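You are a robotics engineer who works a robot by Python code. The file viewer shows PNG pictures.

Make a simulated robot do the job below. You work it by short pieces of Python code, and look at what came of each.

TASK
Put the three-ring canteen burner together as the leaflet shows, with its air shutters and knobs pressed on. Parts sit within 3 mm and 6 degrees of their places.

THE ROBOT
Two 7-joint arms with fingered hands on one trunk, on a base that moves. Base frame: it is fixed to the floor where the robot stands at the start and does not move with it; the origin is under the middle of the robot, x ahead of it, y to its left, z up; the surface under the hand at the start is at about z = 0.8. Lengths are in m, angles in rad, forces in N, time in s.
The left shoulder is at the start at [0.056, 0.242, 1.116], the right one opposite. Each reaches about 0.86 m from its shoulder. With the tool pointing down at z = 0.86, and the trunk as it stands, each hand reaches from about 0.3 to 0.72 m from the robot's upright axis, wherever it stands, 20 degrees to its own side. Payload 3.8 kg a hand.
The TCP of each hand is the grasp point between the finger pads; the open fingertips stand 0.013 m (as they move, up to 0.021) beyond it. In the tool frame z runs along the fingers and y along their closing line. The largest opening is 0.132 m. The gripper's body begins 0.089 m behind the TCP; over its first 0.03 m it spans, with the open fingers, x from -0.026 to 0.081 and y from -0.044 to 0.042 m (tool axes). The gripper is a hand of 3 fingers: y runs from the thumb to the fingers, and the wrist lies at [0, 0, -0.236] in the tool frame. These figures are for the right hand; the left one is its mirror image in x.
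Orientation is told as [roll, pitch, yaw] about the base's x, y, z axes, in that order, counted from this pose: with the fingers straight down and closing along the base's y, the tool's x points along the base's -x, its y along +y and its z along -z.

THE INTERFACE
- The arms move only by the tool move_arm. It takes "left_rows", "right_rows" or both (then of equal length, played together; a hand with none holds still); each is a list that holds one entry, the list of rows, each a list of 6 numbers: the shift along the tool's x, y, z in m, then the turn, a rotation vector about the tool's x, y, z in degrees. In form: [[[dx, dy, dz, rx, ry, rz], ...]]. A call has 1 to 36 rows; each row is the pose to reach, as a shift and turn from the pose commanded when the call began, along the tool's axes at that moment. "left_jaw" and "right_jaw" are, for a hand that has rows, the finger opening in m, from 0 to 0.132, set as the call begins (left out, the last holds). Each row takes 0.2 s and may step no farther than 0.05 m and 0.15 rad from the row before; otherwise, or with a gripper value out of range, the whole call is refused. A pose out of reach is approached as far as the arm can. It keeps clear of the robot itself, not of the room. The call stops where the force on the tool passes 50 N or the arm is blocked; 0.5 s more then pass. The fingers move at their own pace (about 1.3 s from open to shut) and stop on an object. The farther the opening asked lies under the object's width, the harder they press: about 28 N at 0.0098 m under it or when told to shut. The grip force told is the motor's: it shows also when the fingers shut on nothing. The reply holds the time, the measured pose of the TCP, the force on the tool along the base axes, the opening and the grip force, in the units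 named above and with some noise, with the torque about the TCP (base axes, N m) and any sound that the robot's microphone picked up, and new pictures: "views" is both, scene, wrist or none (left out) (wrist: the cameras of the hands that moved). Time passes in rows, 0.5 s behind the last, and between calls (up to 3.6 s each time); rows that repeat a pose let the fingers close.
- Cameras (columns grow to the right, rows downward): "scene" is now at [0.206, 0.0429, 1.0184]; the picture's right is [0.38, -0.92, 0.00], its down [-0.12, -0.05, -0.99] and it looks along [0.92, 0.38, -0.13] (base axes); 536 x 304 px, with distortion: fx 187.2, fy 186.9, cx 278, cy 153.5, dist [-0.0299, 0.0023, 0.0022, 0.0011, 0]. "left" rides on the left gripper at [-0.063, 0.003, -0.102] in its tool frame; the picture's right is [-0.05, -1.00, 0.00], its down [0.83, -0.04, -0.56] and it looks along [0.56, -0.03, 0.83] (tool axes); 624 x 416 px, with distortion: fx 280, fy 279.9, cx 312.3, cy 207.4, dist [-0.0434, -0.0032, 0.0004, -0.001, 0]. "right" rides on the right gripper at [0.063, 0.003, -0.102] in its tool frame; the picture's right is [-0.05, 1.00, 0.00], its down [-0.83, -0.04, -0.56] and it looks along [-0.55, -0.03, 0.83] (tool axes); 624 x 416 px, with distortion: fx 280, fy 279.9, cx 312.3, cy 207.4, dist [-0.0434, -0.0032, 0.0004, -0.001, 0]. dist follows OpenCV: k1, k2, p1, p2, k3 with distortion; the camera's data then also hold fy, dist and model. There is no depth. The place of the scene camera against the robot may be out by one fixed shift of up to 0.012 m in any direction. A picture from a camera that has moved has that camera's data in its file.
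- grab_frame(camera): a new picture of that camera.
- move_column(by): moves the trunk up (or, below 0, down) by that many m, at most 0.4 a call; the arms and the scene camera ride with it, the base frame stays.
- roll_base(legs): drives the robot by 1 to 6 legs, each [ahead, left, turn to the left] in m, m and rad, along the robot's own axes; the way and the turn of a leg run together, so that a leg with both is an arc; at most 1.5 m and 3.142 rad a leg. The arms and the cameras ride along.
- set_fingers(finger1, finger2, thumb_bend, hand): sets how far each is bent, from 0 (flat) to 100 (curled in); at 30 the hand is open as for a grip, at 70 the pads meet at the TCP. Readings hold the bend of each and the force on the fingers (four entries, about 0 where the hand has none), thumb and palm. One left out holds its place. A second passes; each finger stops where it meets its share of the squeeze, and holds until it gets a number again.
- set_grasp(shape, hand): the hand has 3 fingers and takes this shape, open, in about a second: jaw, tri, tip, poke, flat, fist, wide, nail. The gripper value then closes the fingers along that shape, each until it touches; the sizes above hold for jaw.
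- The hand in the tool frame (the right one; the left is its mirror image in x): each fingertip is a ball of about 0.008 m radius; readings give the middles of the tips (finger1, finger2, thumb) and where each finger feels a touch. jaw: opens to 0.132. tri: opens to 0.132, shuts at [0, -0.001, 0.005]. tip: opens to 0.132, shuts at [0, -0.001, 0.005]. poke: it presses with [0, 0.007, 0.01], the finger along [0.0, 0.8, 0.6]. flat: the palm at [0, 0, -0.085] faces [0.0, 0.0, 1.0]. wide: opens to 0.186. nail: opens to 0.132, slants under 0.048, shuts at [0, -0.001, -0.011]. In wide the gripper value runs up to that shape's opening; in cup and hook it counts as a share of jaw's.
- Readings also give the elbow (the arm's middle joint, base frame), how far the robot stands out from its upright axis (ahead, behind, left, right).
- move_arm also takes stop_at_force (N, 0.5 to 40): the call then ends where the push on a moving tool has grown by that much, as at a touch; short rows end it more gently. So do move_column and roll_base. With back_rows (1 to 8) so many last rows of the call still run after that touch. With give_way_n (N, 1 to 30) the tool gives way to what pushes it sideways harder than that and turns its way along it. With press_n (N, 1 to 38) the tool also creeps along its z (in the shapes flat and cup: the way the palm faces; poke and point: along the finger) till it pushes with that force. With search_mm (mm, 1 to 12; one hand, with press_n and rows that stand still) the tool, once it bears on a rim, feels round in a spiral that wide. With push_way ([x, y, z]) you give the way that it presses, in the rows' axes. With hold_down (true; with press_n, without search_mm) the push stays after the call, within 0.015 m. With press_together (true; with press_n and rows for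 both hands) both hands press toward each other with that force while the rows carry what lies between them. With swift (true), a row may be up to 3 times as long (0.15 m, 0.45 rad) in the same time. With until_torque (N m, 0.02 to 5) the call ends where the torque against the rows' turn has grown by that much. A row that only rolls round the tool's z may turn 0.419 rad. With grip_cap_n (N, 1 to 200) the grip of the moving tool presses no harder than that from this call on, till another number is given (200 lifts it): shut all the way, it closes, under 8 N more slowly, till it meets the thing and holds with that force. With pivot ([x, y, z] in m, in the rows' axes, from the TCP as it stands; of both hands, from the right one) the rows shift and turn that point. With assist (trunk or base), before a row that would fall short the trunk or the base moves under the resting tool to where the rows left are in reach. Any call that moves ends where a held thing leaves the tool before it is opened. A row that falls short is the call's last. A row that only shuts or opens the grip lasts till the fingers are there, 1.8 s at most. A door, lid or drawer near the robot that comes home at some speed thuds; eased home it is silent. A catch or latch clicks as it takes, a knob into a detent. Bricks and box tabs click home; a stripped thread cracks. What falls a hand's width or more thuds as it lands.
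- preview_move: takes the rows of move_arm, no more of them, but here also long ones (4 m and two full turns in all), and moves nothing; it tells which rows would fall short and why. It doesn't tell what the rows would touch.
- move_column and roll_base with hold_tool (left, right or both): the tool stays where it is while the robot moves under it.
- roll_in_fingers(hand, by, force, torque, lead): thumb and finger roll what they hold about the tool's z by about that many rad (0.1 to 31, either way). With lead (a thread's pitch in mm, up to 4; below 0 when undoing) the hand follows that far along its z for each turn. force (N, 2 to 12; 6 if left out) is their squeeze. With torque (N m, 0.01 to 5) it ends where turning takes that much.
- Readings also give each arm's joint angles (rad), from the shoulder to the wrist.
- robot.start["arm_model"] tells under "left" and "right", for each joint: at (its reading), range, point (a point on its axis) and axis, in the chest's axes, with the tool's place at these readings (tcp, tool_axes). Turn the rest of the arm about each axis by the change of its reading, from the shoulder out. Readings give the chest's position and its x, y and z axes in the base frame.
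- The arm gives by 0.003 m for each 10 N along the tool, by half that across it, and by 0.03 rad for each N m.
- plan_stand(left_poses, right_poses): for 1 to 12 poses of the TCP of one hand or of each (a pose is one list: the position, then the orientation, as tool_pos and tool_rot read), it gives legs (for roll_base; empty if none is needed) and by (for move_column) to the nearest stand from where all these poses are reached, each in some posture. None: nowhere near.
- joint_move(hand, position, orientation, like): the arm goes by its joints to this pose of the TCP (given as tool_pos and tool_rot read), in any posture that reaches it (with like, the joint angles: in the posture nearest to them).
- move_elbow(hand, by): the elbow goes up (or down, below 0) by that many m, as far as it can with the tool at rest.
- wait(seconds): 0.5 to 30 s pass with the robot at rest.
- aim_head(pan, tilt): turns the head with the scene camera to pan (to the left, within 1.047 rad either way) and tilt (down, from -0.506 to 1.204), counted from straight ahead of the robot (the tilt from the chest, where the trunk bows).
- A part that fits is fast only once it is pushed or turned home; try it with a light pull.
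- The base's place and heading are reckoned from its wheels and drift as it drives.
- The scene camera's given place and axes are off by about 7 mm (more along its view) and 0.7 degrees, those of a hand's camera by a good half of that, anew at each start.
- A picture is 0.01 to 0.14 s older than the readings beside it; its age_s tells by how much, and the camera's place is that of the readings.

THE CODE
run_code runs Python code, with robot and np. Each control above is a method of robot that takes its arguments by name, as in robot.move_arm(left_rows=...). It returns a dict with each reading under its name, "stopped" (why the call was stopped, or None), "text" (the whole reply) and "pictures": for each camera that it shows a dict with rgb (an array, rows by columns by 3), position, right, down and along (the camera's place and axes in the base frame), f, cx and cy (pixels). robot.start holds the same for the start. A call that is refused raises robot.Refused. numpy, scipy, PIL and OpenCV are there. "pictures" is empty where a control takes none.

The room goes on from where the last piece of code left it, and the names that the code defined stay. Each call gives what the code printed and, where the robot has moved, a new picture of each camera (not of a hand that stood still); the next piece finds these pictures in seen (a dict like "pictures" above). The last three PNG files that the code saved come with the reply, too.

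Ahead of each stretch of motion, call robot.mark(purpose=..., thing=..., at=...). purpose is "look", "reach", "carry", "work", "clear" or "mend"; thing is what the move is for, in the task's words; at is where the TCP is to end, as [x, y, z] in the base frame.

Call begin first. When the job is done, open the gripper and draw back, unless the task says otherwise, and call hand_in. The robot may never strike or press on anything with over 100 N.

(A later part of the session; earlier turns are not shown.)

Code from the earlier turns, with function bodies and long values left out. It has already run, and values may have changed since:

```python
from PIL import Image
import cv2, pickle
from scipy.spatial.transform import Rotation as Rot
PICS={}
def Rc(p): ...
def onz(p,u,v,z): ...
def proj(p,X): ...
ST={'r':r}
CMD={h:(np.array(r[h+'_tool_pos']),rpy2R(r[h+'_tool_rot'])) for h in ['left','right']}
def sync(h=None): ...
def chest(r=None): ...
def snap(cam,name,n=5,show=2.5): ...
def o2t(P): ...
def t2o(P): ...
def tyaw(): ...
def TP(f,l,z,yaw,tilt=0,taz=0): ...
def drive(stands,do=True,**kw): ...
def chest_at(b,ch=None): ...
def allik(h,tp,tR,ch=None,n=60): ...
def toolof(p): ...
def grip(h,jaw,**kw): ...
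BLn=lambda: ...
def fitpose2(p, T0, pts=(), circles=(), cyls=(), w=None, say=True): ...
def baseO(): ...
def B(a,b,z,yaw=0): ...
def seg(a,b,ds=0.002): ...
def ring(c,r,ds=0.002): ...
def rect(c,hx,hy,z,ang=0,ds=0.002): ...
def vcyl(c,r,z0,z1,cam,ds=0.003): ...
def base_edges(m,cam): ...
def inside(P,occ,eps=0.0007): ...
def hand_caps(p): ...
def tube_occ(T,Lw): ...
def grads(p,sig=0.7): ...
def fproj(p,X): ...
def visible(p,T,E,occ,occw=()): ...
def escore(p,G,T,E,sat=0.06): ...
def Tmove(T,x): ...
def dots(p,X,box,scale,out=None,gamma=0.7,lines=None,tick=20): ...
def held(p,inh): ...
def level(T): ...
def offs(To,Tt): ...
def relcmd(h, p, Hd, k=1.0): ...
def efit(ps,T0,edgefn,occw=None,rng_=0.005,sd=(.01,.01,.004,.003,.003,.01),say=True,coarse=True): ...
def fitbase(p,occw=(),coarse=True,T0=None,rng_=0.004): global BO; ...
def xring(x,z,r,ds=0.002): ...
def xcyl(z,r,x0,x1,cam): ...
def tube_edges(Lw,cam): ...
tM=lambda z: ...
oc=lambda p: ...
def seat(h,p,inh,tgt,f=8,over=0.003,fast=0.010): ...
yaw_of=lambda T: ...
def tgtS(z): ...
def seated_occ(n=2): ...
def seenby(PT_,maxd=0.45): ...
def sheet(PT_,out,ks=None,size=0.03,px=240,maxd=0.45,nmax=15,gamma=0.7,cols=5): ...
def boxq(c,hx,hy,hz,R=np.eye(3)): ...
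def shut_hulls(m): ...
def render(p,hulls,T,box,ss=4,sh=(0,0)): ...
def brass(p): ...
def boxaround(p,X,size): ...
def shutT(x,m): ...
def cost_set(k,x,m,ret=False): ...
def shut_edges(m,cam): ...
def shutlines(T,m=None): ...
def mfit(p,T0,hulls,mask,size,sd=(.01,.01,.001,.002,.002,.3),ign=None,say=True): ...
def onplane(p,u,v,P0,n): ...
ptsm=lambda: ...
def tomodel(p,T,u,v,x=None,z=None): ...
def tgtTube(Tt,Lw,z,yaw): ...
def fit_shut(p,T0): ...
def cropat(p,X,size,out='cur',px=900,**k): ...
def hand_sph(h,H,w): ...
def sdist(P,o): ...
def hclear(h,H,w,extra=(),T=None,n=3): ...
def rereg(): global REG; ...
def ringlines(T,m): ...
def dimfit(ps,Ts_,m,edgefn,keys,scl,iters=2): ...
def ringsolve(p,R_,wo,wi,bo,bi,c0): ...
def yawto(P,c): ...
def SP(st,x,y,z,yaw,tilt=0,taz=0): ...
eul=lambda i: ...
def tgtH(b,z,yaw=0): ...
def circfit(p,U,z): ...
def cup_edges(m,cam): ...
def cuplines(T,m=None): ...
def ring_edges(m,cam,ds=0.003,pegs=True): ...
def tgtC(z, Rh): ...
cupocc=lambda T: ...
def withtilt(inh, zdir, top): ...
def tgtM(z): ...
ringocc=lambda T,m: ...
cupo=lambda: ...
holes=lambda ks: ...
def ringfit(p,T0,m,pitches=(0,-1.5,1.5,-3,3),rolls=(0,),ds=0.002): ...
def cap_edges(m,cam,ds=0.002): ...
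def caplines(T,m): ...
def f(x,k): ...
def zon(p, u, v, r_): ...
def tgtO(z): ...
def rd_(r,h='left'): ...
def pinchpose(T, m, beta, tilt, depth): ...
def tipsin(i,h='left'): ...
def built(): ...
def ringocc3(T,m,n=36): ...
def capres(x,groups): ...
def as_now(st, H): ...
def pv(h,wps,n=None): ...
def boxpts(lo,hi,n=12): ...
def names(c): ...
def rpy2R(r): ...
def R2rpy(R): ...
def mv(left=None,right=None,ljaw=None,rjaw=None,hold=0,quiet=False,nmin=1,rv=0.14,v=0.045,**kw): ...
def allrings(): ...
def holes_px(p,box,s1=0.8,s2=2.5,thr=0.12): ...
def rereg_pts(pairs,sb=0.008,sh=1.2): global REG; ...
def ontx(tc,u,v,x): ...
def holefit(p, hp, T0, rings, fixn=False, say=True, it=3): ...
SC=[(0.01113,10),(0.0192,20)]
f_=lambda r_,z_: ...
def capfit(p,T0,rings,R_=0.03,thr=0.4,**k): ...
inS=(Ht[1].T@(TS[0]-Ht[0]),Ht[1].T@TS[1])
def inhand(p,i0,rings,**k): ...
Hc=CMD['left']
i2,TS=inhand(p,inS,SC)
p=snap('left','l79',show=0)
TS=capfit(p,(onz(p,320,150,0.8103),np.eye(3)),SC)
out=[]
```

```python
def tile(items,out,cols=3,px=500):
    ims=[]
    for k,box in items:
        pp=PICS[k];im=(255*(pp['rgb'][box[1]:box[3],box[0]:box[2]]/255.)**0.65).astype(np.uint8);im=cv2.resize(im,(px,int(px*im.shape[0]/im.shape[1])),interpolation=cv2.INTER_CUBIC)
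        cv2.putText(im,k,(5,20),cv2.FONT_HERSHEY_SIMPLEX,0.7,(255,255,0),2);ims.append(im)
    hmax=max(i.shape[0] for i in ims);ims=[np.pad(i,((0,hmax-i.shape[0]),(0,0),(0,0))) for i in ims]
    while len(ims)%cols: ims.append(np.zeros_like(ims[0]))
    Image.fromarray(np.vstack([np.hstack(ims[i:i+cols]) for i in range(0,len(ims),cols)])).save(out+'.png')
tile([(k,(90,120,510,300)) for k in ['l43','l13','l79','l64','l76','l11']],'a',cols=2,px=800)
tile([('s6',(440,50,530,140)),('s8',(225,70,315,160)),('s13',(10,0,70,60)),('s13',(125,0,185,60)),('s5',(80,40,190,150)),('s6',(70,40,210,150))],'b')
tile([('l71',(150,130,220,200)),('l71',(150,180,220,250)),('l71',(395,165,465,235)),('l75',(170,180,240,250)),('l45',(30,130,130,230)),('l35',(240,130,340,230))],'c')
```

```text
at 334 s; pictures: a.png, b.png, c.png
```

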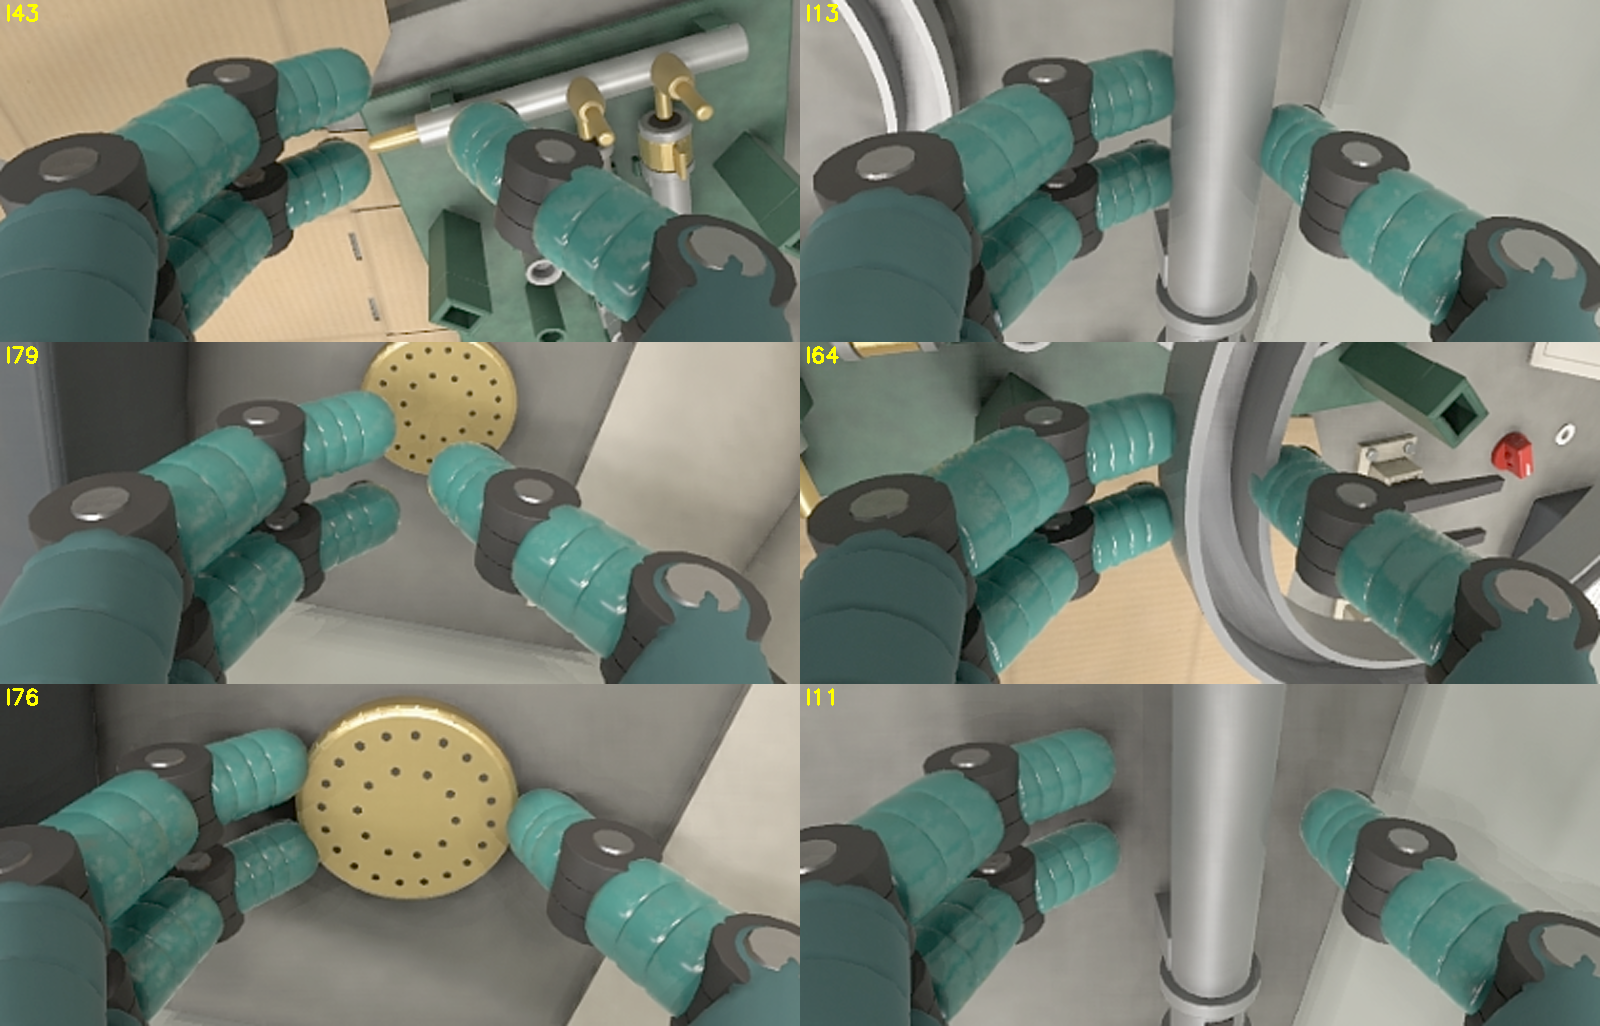

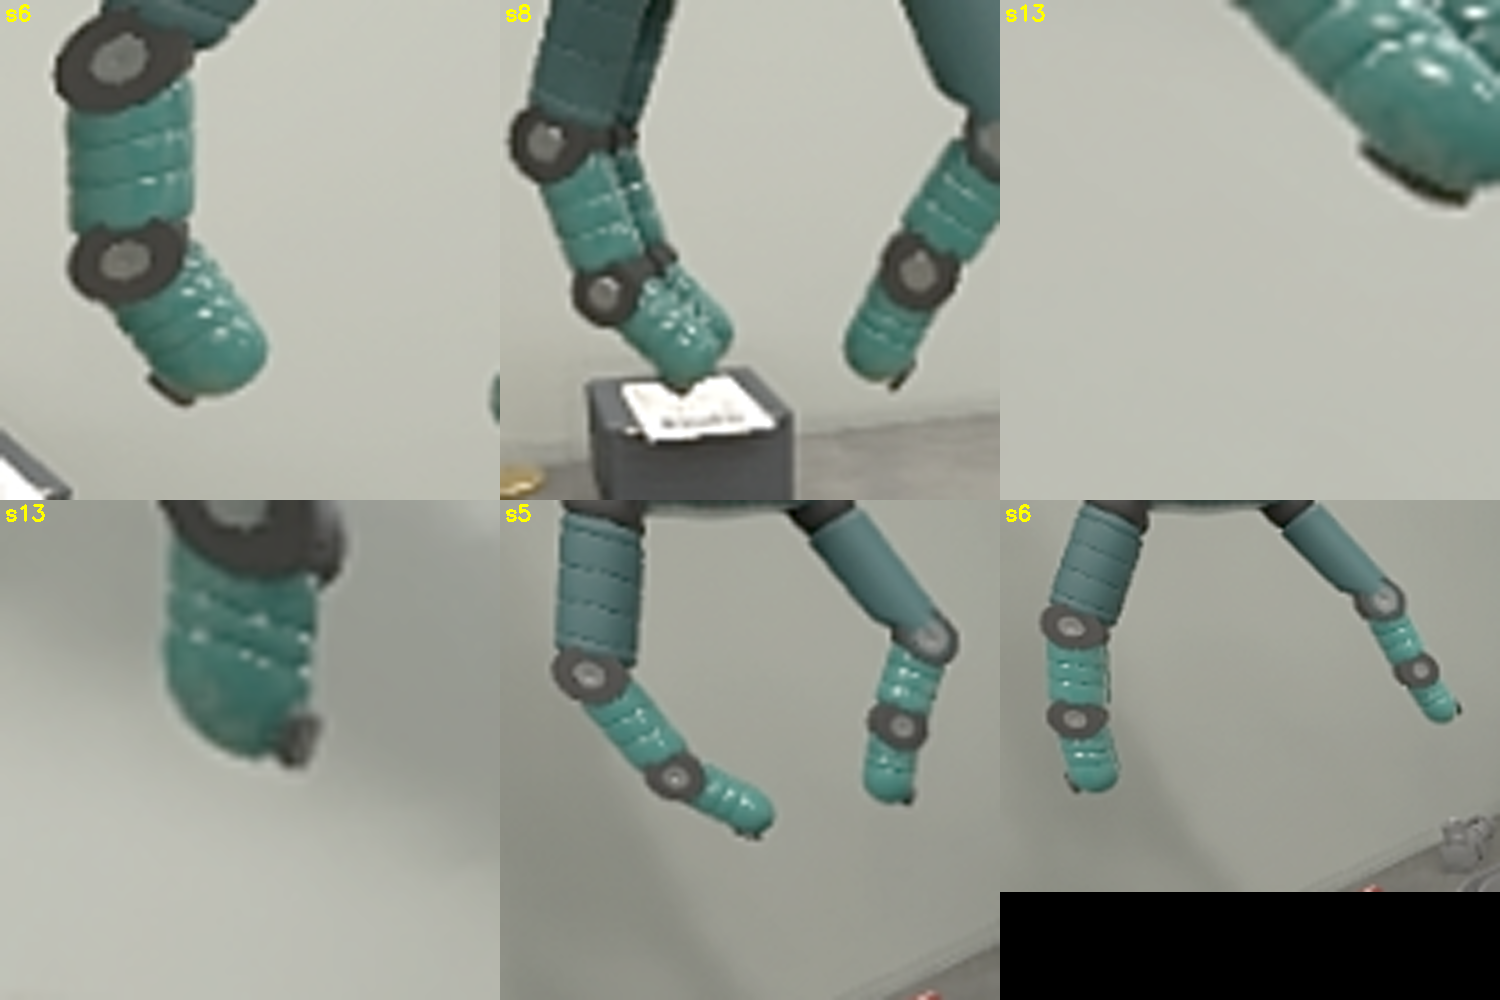

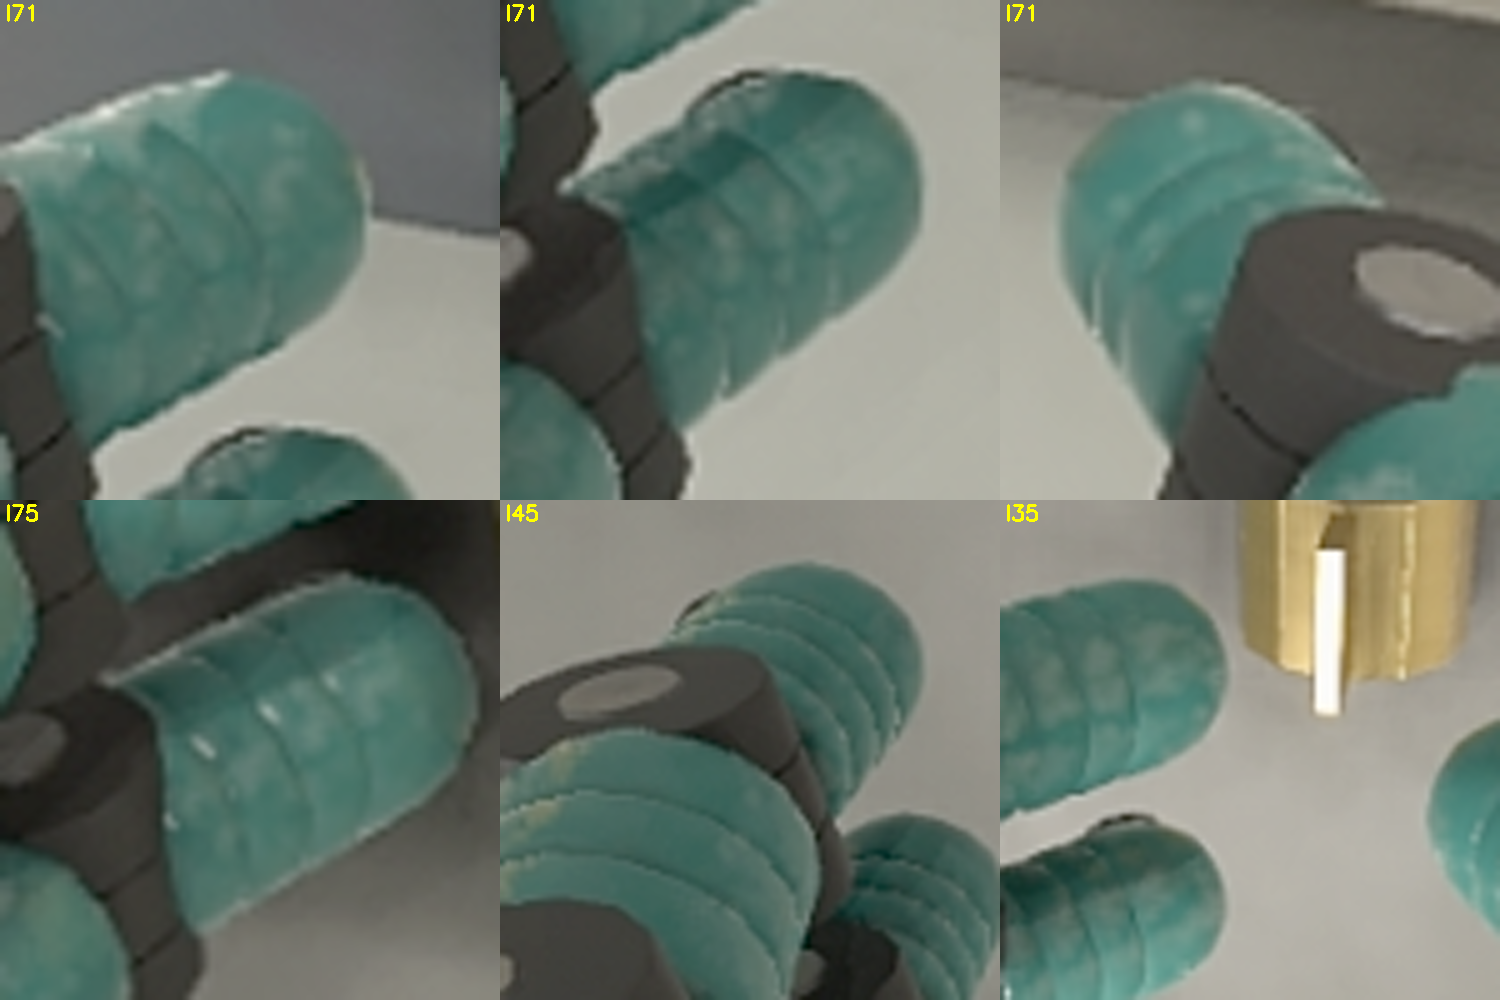

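```python
for k in ['l62','l63','l64','l65','l66','l67','r37','r38','r39','l47','l48','l49','l50','l51','l76','l77']:
    rd0=PICS[k]['read'];h_=PICS[k]['cam'];print(k,rd0['time_s'],rd0[h_+'_width'],rd0[h_+'_finger forces'],rd0[h_+'_wrist_force'],rd0.get(h_+'_mean force'),rd0[h_+'_moment'],rd0.get(h_+'_touch'))
tile([(k,(150,60,470,300)) for k in ['l62','l63','l64','l65','l66','l67']],'a',cols=3,px=530)
tile([(k,(190,90,430,270)) for k in ['r37','r38','r39','l76','l77']],'b',cols=3,px=530)
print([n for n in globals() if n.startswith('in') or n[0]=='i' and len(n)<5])
```

```text
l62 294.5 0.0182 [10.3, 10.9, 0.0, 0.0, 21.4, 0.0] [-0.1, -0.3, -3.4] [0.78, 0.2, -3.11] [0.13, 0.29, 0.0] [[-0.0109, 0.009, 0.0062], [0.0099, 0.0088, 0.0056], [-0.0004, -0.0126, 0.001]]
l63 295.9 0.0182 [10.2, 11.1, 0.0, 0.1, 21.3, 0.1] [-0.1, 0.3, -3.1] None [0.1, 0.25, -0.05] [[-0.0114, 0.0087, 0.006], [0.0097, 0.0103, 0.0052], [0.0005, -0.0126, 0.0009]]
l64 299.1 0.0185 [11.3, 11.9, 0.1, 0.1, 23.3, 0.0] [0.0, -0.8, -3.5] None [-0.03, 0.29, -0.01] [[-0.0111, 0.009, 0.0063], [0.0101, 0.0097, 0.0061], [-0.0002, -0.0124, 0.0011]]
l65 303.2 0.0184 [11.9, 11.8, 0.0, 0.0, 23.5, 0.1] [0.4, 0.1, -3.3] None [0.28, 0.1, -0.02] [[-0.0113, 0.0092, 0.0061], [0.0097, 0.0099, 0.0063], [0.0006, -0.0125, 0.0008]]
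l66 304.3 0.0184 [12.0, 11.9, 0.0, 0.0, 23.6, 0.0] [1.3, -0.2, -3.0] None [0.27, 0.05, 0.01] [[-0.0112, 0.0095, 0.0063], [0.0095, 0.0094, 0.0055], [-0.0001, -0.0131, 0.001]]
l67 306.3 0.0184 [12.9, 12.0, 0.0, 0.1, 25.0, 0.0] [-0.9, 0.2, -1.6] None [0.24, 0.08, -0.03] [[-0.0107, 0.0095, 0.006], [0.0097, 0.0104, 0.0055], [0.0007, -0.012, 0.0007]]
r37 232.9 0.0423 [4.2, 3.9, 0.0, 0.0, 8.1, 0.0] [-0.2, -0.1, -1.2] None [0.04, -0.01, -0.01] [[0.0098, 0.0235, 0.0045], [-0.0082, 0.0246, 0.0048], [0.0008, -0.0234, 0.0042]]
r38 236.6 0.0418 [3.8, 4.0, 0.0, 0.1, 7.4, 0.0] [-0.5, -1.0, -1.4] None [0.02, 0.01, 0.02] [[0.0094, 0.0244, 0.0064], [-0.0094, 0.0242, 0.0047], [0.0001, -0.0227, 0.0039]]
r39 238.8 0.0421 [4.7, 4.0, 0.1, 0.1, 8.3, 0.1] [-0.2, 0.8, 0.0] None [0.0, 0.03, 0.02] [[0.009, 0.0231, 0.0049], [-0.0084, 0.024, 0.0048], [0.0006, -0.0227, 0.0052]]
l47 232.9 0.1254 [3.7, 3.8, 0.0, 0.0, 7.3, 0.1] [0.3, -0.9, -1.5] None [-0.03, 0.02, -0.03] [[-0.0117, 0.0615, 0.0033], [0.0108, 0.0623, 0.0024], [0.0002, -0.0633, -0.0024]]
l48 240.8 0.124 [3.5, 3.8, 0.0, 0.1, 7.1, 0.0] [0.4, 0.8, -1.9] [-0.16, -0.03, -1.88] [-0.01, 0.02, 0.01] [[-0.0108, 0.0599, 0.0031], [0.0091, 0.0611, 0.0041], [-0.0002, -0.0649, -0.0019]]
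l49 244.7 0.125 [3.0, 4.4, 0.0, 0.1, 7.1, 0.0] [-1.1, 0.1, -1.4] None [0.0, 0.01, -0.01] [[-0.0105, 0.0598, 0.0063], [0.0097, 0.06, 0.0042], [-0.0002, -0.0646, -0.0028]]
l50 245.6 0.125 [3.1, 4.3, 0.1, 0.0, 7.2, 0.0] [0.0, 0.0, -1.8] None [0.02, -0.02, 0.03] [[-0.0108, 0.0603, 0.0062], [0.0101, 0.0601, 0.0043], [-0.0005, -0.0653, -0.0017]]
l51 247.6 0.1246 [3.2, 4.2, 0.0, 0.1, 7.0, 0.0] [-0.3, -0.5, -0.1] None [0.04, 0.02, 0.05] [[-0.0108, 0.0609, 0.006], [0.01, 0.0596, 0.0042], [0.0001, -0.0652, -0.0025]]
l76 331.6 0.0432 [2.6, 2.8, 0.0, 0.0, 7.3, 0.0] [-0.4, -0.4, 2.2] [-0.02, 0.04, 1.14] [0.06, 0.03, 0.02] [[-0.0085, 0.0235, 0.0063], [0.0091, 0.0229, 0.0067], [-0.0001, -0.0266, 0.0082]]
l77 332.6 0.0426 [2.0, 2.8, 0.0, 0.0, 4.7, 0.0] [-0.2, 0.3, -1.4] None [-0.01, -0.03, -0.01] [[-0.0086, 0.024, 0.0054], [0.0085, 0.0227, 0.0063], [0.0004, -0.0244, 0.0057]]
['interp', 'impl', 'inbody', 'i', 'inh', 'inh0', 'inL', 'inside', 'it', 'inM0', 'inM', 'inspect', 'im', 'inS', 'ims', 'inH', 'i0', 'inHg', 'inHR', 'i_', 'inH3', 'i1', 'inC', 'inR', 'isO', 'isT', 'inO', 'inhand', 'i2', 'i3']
at 334 s; pictures: a.png, b.png
```

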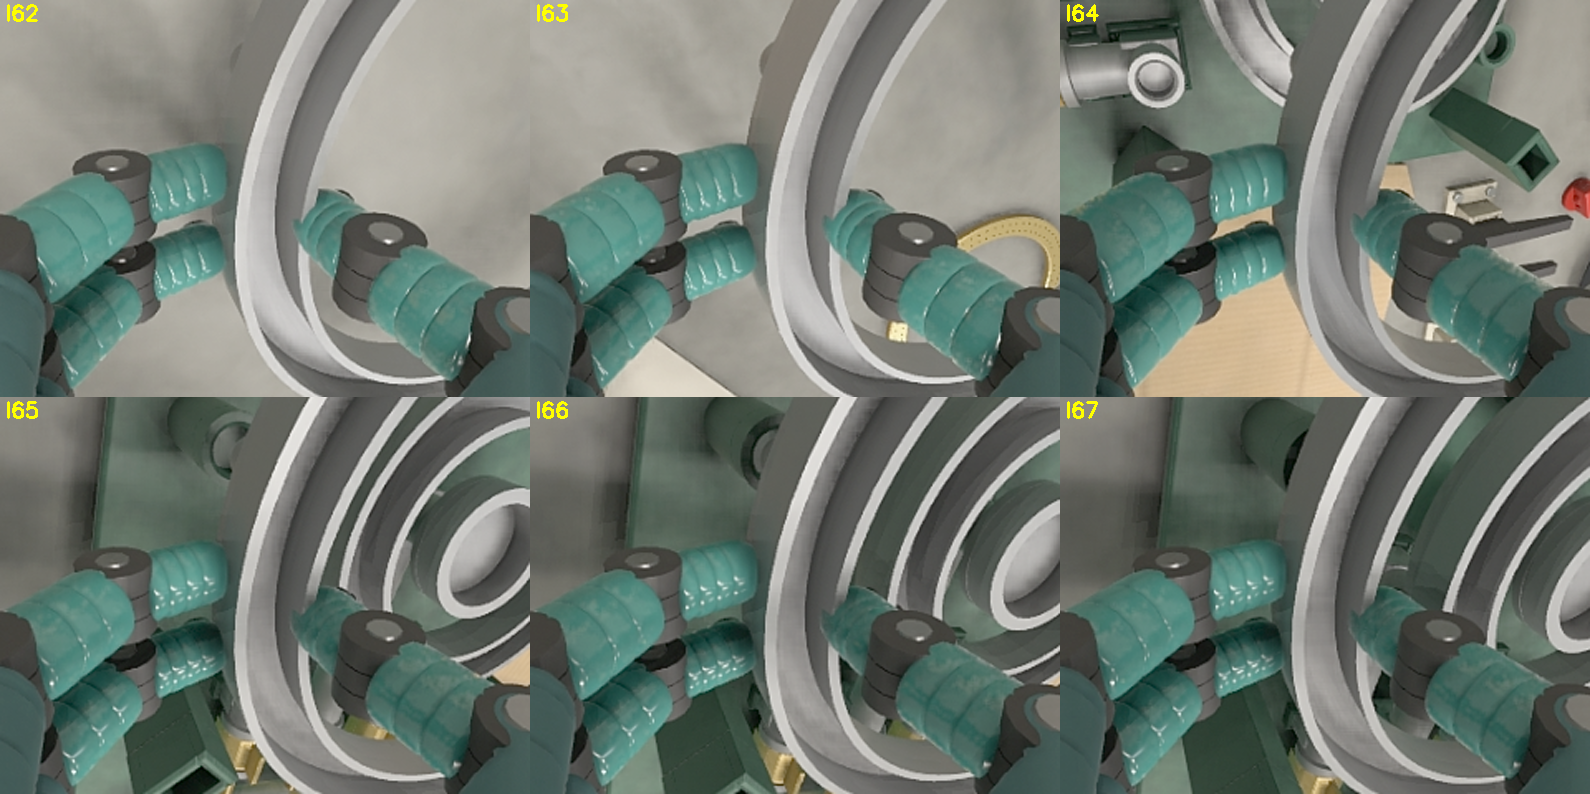

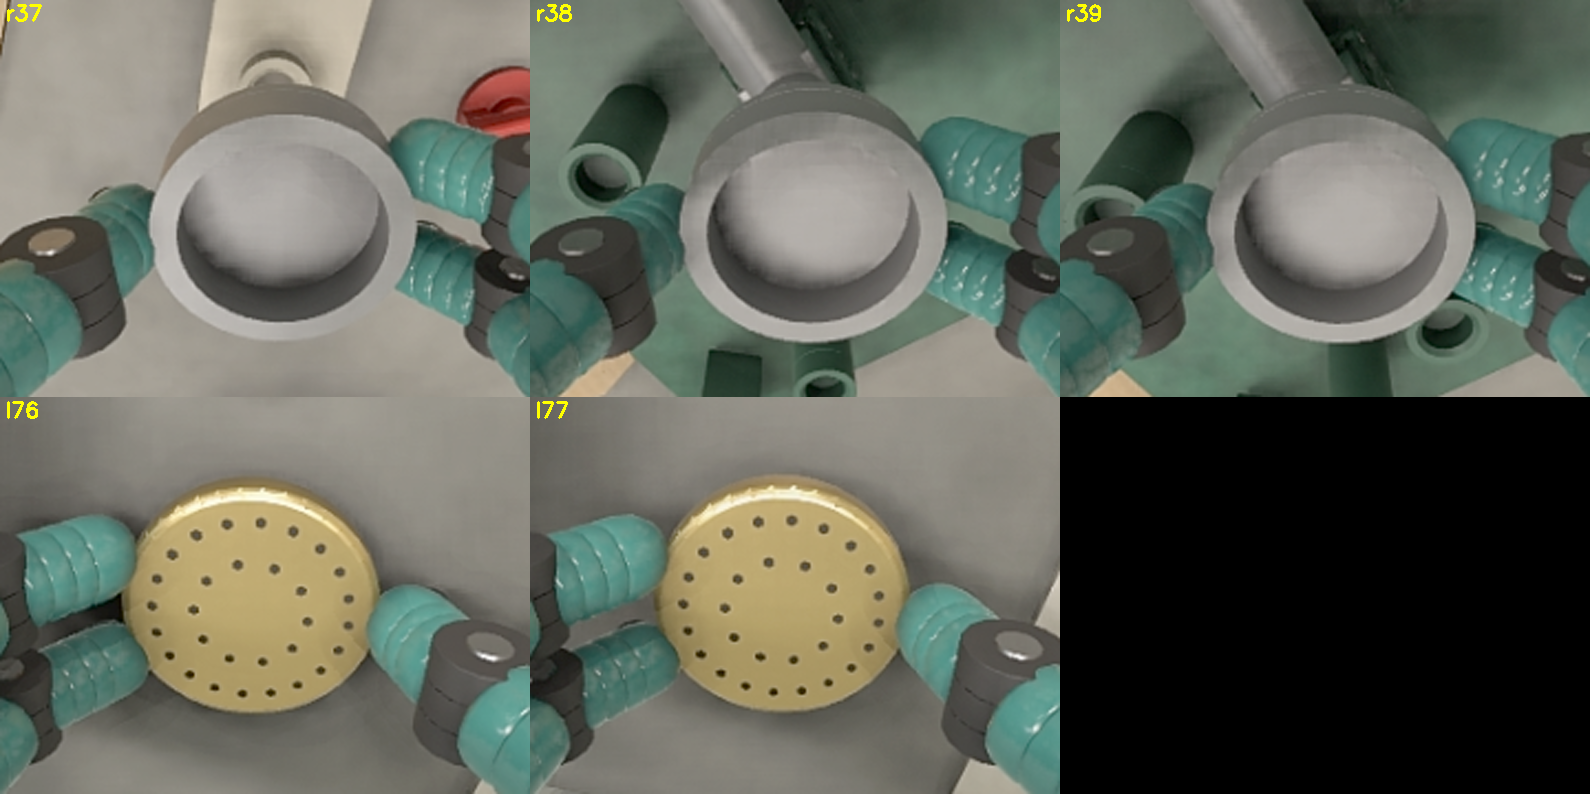

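```python
sync()
TS=capfit(PICS['l79'],(TS[0],np.eye(3)),SC,fixn=True);print(o2t(TS[0]).round(4))
Rv=TP(0,0,0,190)[1]@Rot.from_euler('x',-0.2,degrees=True).as_matrix()
Hv=(np.r_[TS[0][:2],0.8103+0.0115],Rv)
robot.mark(purpose='mend',thing='small cap',at=list(map(float,Hv[0]-[0,0,0.007])))
mv(left=[(Hv[0]+[0,0,0.02],Rv,0.02),(Hv[0],Rv,0.01)],ljaw=0.056)
p=snap('left','l80',show=2)
Ht=toolof(p);TS=capfit(p,TS,SC);print(o2t(TS[0]).round(4),TS[1][:,2].round(4))
inS=(Ht[1].T@(TS[0]-Ht[0]),Ht[1].T@TS[1]);print(inS[0].round(4),inS[1][:,2].round(4),tipsin(inS),'cmd-tool',(CMD['left'][0]-Ht[0]).round(4))
```

```text
holefit n 25 of 25 rms px 0.785
[0.9327 0.1682 0.81  ]
t 336.3 stopped: None | base [0.2319, -0.1792, -0.687] chest [0.2142, -0.1667, 1.1829]
left pos [0.8682, 0.3528, 0.824] rot [   0.3    0.3 -158.5] F [0.0, 0.0, 0.4] M [0.02, 0.05, -0.01] w 0.0543 g 0.0 q [0.347, 1.637, -1.243, 0.654, -0.609, 1.08, 1.508] elb [0.6251, 0.2256, 1.1764]
  >> left joints allow a turn about the tool's z of: [4.538, -1.571]
  T [0.9294 0.1665 0.824 ] err [-0.003  -0.0023  0.0022] elbowT [0.666 0.09  1.176] ff [0.0, 0.0, 0.0, 0.0, 0.0, 0.1]
holefit n 30 of 30 rms px 0.056
[0.9326 0.168  0.8099] [-1.0e-04  3.2e-03  1.0e+00]
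[ 0.003  -0.0021  0.0129] [ 0.0038  0.0032 -1.    ] [[0.0409, 0.0076], [0.0379, 0.0073], [0.0356, 0.0079]] cmd-tool [ 0.0022  0.0033 -0.0011]
at 336 s; pictures: scene, left, l80.png
```

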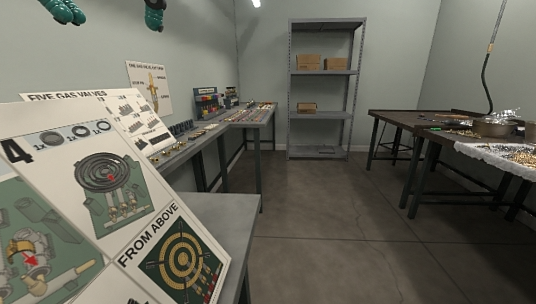

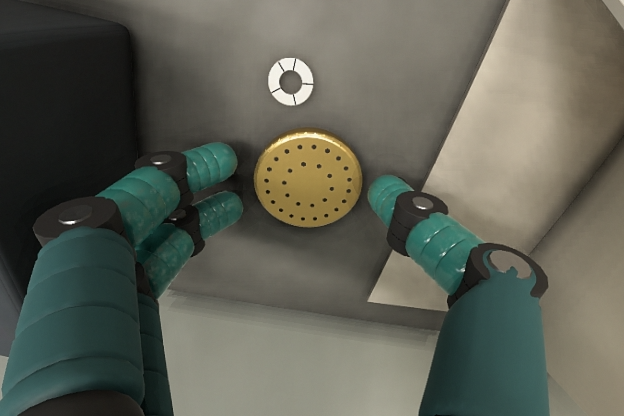

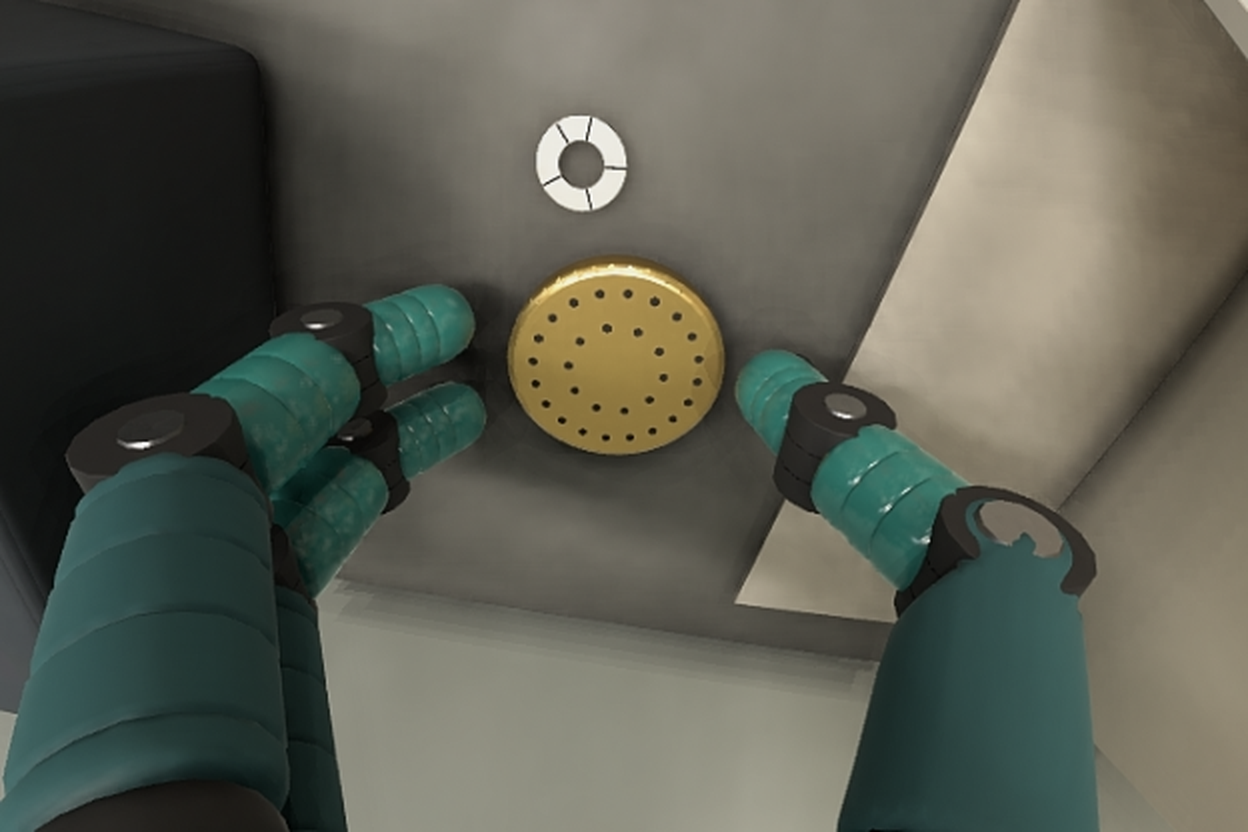

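```python
Hc=CMD['left']
tgt=np.r_[TS[0][:2]+0.4*(Hc[0]-Ht[0])[:2],TS[0][2]+0.0042-0.003]
mv(left=[(tgt+[0,0,0.006],Rv,0.004),(tgt,Rv,0.003)],stop_at_force=9)
p=snap('left','l81',show=0)
Ht=toolof(p);TS=capfit(p,TS,SC);print(o2t(TS[0]).round(4),TS[1][:,2].round(4))
inS=(Ht[1].T@(TS[0]-Ht[0]),Ht[1].T@TS[1]);print(inS[0].round(4),inS[1][:,2].round(4),tipsin(inS),'cmd-tool',(CMD['left'][0]-Ht[0]).round(4));print(ST['r']['left_fingertips'])
```

```text
t 337.8 stopped: None | base [0.2318, -0.1792, -0.687] chest [0.2138, -0.167, 1.1829]
left pos [0.8703, 0.3545, 0.8151] rot [   0.3    0.3 -158.5] F [-1.3, -0.4, 3.6] M [-0.02, 0.02, 0.03] w 0.0549 g 0.0 q [0.358, 1.593, -1.243, 0.595, -0.616, 1.094, 1.492] elb [0.6273, 0.2218, 1.1674]
  >> left_touch: [[-0.0128, 0.0367, 0.0147], [0.0101, 0.0363, 0.0145], [-0.0022, -0.0402, 0.0139]]
  >> left joints allow a turn about the tool's z of: [4.538, -1.571]
  T [0.9318 0.1678 0.8151] err [-0.0017 -0.0017  0.004 ] elbowT [0.667 0.086 1.167] ff [1.2, 1.1, 0.0, 0.0, 1.5, 0.0]
holefit n 30 of 30 rms px 0.059
[0.9321 0.1683 0.8116] [0.0013 0.0011 1.    ]
[ 0.0011 -0.0016  0.0041] [ 0.0054  0.0042 -1.    ] [[0.0397, -0.0012], [0.0394, -0.0005], [0.0348, 0.0011]] cmd-tool [ 0.0019  0.003  -0.0046]
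[[-0.0117, 0.036, 0.0054], [0.0125, 0.0361, 0.0049], [0.0002, -0.0364, 0.0029]]
at 338 s; pictures: scene, left
```

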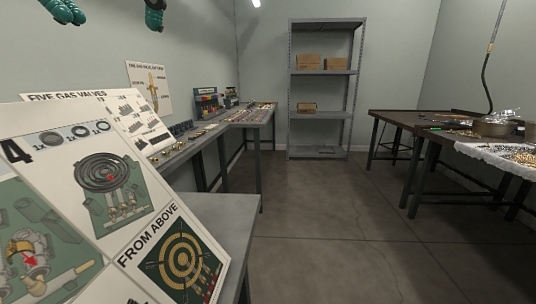

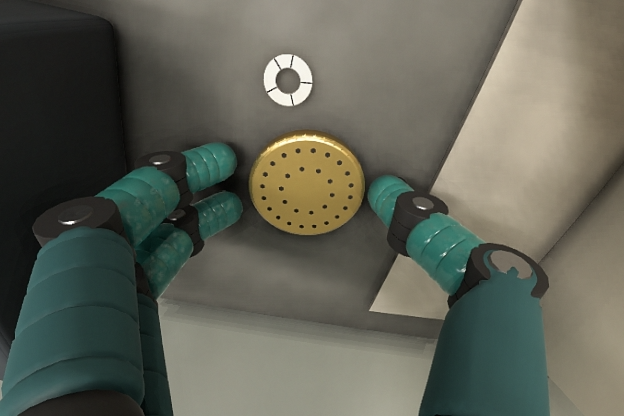

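```python
Hc=CMD['left']
mv(left=[(Hc[0]+[0,0,-0.005],Hc[1],0.005)],stop_at_force=9)
def look(name,show=0):
    global p,Ht,TS,inS
    p=snap('left',name,show=show);Ht=toolof(p);TS=capfit(p,(Ht[0]+Ht[1]@inS[0],Ht[1]@inS[1]),SC);print(o2t(TS[0]).round(4),TS[1][:,2].round(4))
    inS=(Ht[1].T@(TS[0]-Ht[0]),Ht[1].T@TS[1]);print('in hand',inS[0].round(5),inS[1][:,2].round(4),tipsin(inS),'cmd-tool',(CMD['left'][0]-Ht[0]).round(4))
look('l82')
grip('left',0.0,grip_cap_n=14)
look('l83',2)
```

```text
!! resync left short of the last row by [-0.0012 -0.002   0.0087]
t 339.0 stopped: stopped in row 1 (left hand): the force on the tool changed by as much as was asked; the commanded pose now lies on the row's line, as far along as the tool got | base [0.2319, -0.1792, -0.687] chest [0.214, -0.167, 1.1829]
left pos [0.8708, 0.3542, 0.8148] rot [   0.3    0.4 -158.6] F [-0.2, 0.0, 4.6] M [0.15, 0.03, 0.0] w 0.056 g 0.0 q [0.356, 1.593, -1.241, 0.593, -0.616, 1.093, 1.491] elb [0.6269, 0.2199, 1.1641]
  >> left_touch: [[-0.0153, 0.0363, 0.0137], -, [-0.003, -0.041, 0.0139]]
  >> left joints allow a turn about the tool's z of: [4.538, -1.571]
  >> stopped in row 1 (left hand): the force on the tool changed by as much as was asked; the commanded pose now lies on the row's line, as far along as the tool got
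  T [0.9322 0.1674 0.8148] err [0. 0. 0.] elbowT [0.666 0.084 1.164] ff [0.4, 0.1, 0.1, 0.1, 3.7, 0.0]
holefit n 30 of 30 rms px 0.049
[0.9331 0.1663 0.8121] [9.0e-04 3.3e-03 1.0e+00]
in hand [ 0.00017 -0.00151  0.00382] [ 0.0079  0.0036 -1.    ] [[0.0393, -0.0015], [0.0403, -0.0014], [0.0349, 0.0008]] cmd-tool [-0.0015  0.0023 -0.0011]
t 339.7 stopped: None | base [0.2318, -0.1792, -0.687] chest [0.2138, -0.1668, 1.1829]
left pos [0.8693, 0.3562, 0.815] rot [ 0.000e+00  1.000e-01 -1.586e+02] F [-0.8, 0.9, 4.6] M [0.13, 0.02, 0.01] w 0.0445 g 0.1 q [0.361, 1.588, -1.243, 0.581, -0.623, 1.105, 1.491] elb [0.6297, 0.2182, 1.166]
  >> left_mean force: [0.35, 0.27, 4.25]
  >> left_touch: [[-0.0097, 0.0261, 0.0074], [0.0115, 0.0309, 0.012], [-0.0005, -0.0329, 0.0113]]
  >> right_mean force: [-0.11, 0.36, 0.26]
  >> left joints allow a turn about the tool's z of: [4.538, -1.571]
  tips [[-0.0115, 0.0296, 0.0048], [0.0124, 0.0313, 0.0054], [0.0001, -0.0321, 0.0053]] ff [1.4, 0.9, 0.0, 0.1, 4.5, 0.0] bend [57.0, 56.0, 57.0]
holefit n 30 of 32 rms px 0.056
[0.9324 0.1672 0.8106] [1.e-04 7.e-04 1.e+00]
in hand [ 0.00097 -0.00014  0.0041 ] [ 2.e-03  7.e-04 -1.e+00] [[0.0322, -0.0007], [0.0335, -0.0013], [0.032, -0.0012]] cmd-tool [0.0007 0.0006 0.0001]
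at 340 s; pictures: scene, left, l83.png
```

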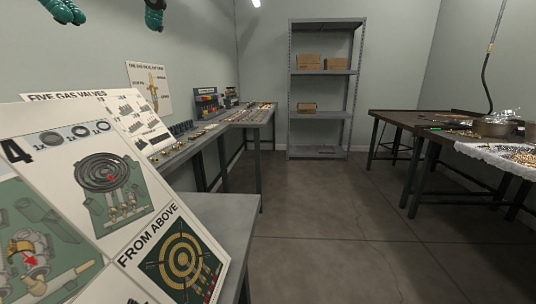

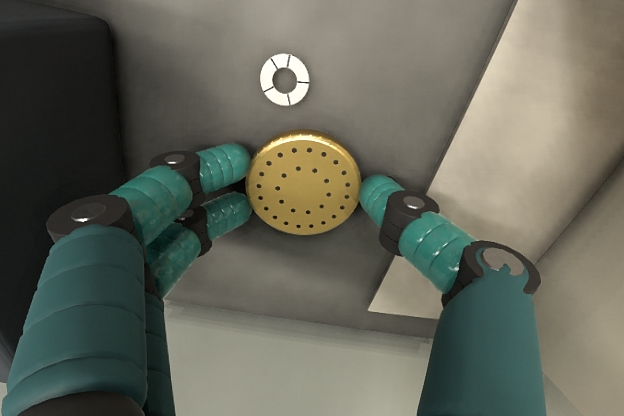

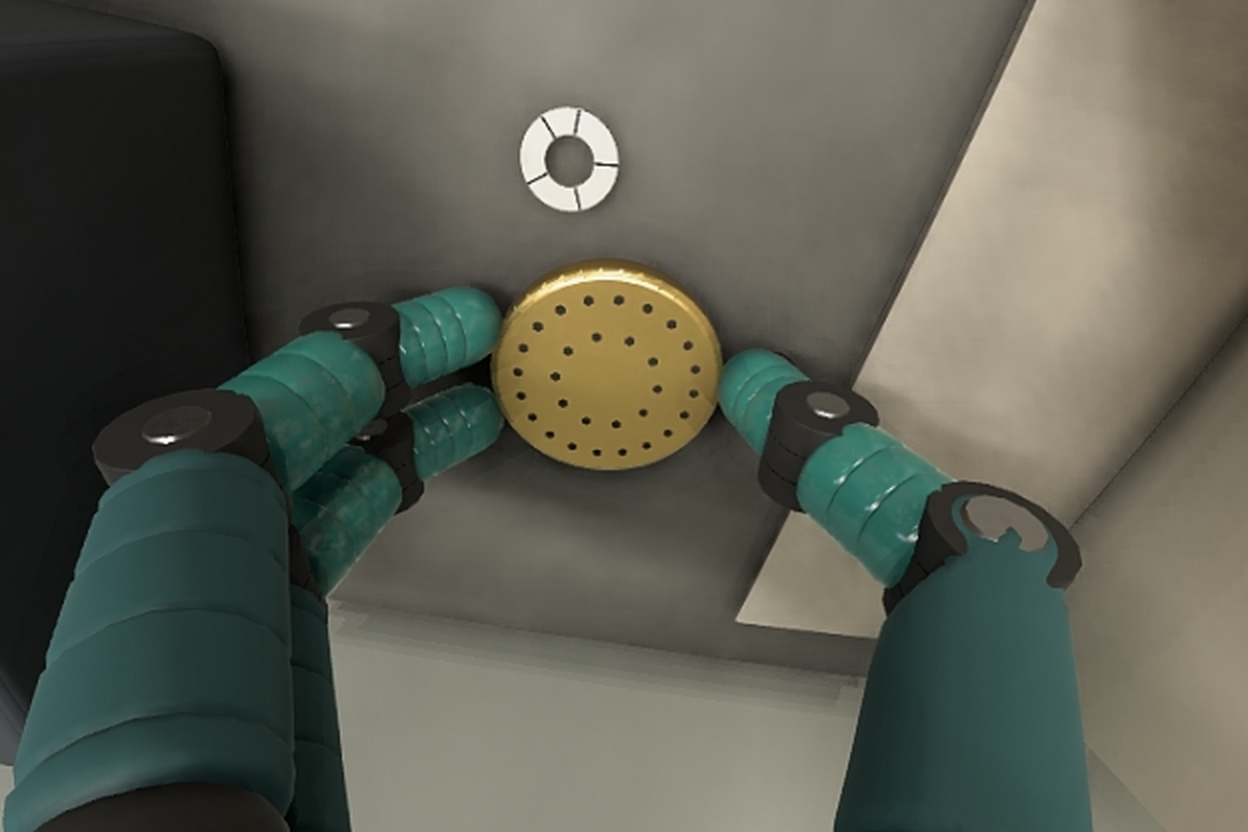

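```python
g_=robot.grab_frame(camera='left');print(g_['text'][:1500]);print([k for k in g_])
print(ST['r']['text'][-600:])
```

```text
taken
['stopped', 'text', 'taken', 'pictures']
[0.0, 0.1, 0.0, 0.1, 0.0, 0.0]
right_fingertips: [[0.0117, 0.0387, 0.0047], [-0.0123, 0.0391, 0.0059], [0.0, -0.0398, 0.0043]]
right_joint angles: [1.859, 0.789, -1.121, 1.497, 1.667, -1.763, -0.094]
right_elbow: [0.2669, -0.6361, 1.2991]
left joints allow a turn about the tool's z of: [4.538, -1.571]
trunk travel left (down, up): [-0.481, 0.0]
robot x, y, heading: [0.2318, -0.1792, -0.687]
stands out: [0.539, 0.28, 0.87, 0.398]
chest position: [0.2138, -0.1668, 1.1829]
chest axes: [[0.7669, -0.6299, -0.1234], [0.6347, 0.7727, 0.0004], [0.0951, -0.0786, 0.9924]]
head pan, tilt: [-0.648, 0.351]
at 340 s; pictures: none, as the robot has not moved
```

```python
Hc=CMD['left']
mv(left=[(Hc[0]+[0,0,-0.002],Hc[1]@Rot.from_euler('x',0.6,degrees=True).as_matrix(),0.004)],hold=2)
print(ST['r']['left_fingertips'],ST['r']['left_bend'])
look('l84',2)
```

```text
t 340.4 stopped: None | base [0.2319, -0.1792, -0.687] chest [0.214, -0.1671, 1.1829]
left pos [0.8701, 0.3535, 0.8146] rot [  -0.2    0.3 -158.5] F [1.7, 0.4, 4.2] M [-0.11, -0.02, 0.04] w 0.0432 g 14.4 q [0.361, 1.599, -1.246, 0.609, -0.63, 1.086, 1.506] elb [0.631, 0.2202, 1.1672]
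  >> left_mean force: [-0.4, -0.4, 5.17]
  >> left_touch: [[-0.011, 0.0249, 0.0074], [0.0106, 0.0252, 0.0061], [-0.0002, -0.024, 0.0052]]
  >> right_mean force: [-0.15, -0.01, -0.03]
  >> left joints allow a turn about the tool's z of: [4.538, -1.571]
  T [0.9314 0.1668 0.8146] err [-0.0007 -0.0007  0.0018] elbowT [0.671 0.084 1.167] ff [9.9, 7.5, 0.1, 0.0, 12.4, 0.0]
[[-0.011, 0.0287, 0.0048], [0.0121, 0.0283, 0.0048], [-0.0001, -0.0305, 0.0045]] [58.0, 58.0, 57.0]
holefit n 30 of 32 rms px 0.049
[0.9338 0.1662 0.8098] [6.0e-04 2.6e-03 1.0e+00]
in hand [0.00093 0.00034 0.0037 ] [ 0.0065 -0.0072 -1.    ] [[0.0308, -0.0014], [0.0301, -0.0012], [0.0309, -0.0006]] cmd-tool [-0.0008  0.0009 -0.0006]
at 340 s; pictures: scene, l84.png
```

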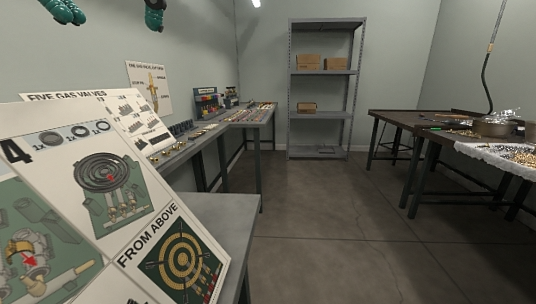

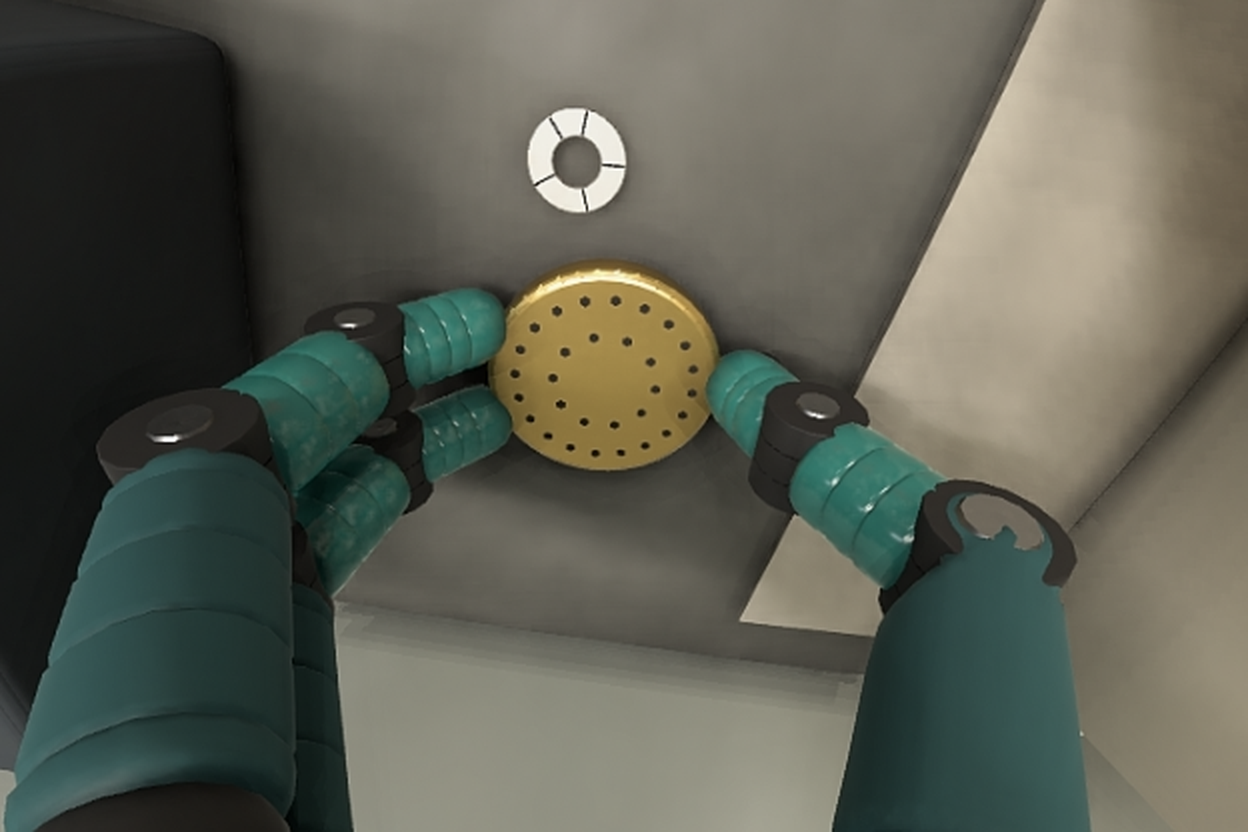

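```python
Hc=CMD['left']
mv(left=[(Hc[0]+[0,0,0.009],Hc[1],0.004)],hold=2)
print(ST['r']['left_fingertips'],ST['r']['left_bend'])
for i_ in range(3):
    p=snap('left','l85',n=2,show=0);i2,T_=inhand(p,inS,SC,say=False);print(i2[0].round(5),i2[1][:,2].round(4),o2t(T_[0]).round(4))
```

```text
t 341.5 stopped: None | base [0.2319, -0.1792, -0.687] chest [0.2144, -0.1666, 1.1829]
left pos [0.8715, 0.3544, 0.8196] rot [-5.000e-01  1.000e-01 -1.587e+02] F [0.0, 0.7, -1.3] M [-0.03, 0.03, 0.0] w 0.043 g 14.0 q [0.37, 1.611, -1.248, 0.616, -0.639, 1.096, 1.513] elb [0.6272, 0.2224, 1.171]
  >> left_mean force: [0.39, -0.06, -1.61]
  >> left_touch: [[-0.0095, 0.0241, 0.0048], [0.0103, 0.0238, 0.0052], [-0.0001, -0.024, 0.0069]]
  >> right_mean force: [0.2, 0.15, 0.11]
  >> left joints allow a turn about the tool's z of: [4.538, -1.571]
  T [0.9329 0.1674 0.8196] err [ 0.0007  0.0002 -0.0022] elbowT [0.667 0.087 1.171] ff [6.7, 5.9, 0.0, 0.0, 11.3, 0.0]
[[-0.011, 0.0287, 0.0048], [0.0121, 0.0283, 0.0048], [-0.0001, -0.0305, 0.0045]] [58.0, 58.0, 57.0]
[0.00087 0.00024 0.00402] [ 0.0013 -0.014  -0.9999] [0.9335 0.1644 0.8156]
[0.00087 0.00024 0.00402] [ 0.0012 -0.0138 -0.9999] [0.9335 0.1644 0.8156]
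[0.00087 0.00024 0.00402] [ 0.0012 -0.0139 -0.9999] [0.9335 0.1644 0.8156]
at 342 s; pictures: scene, left
```

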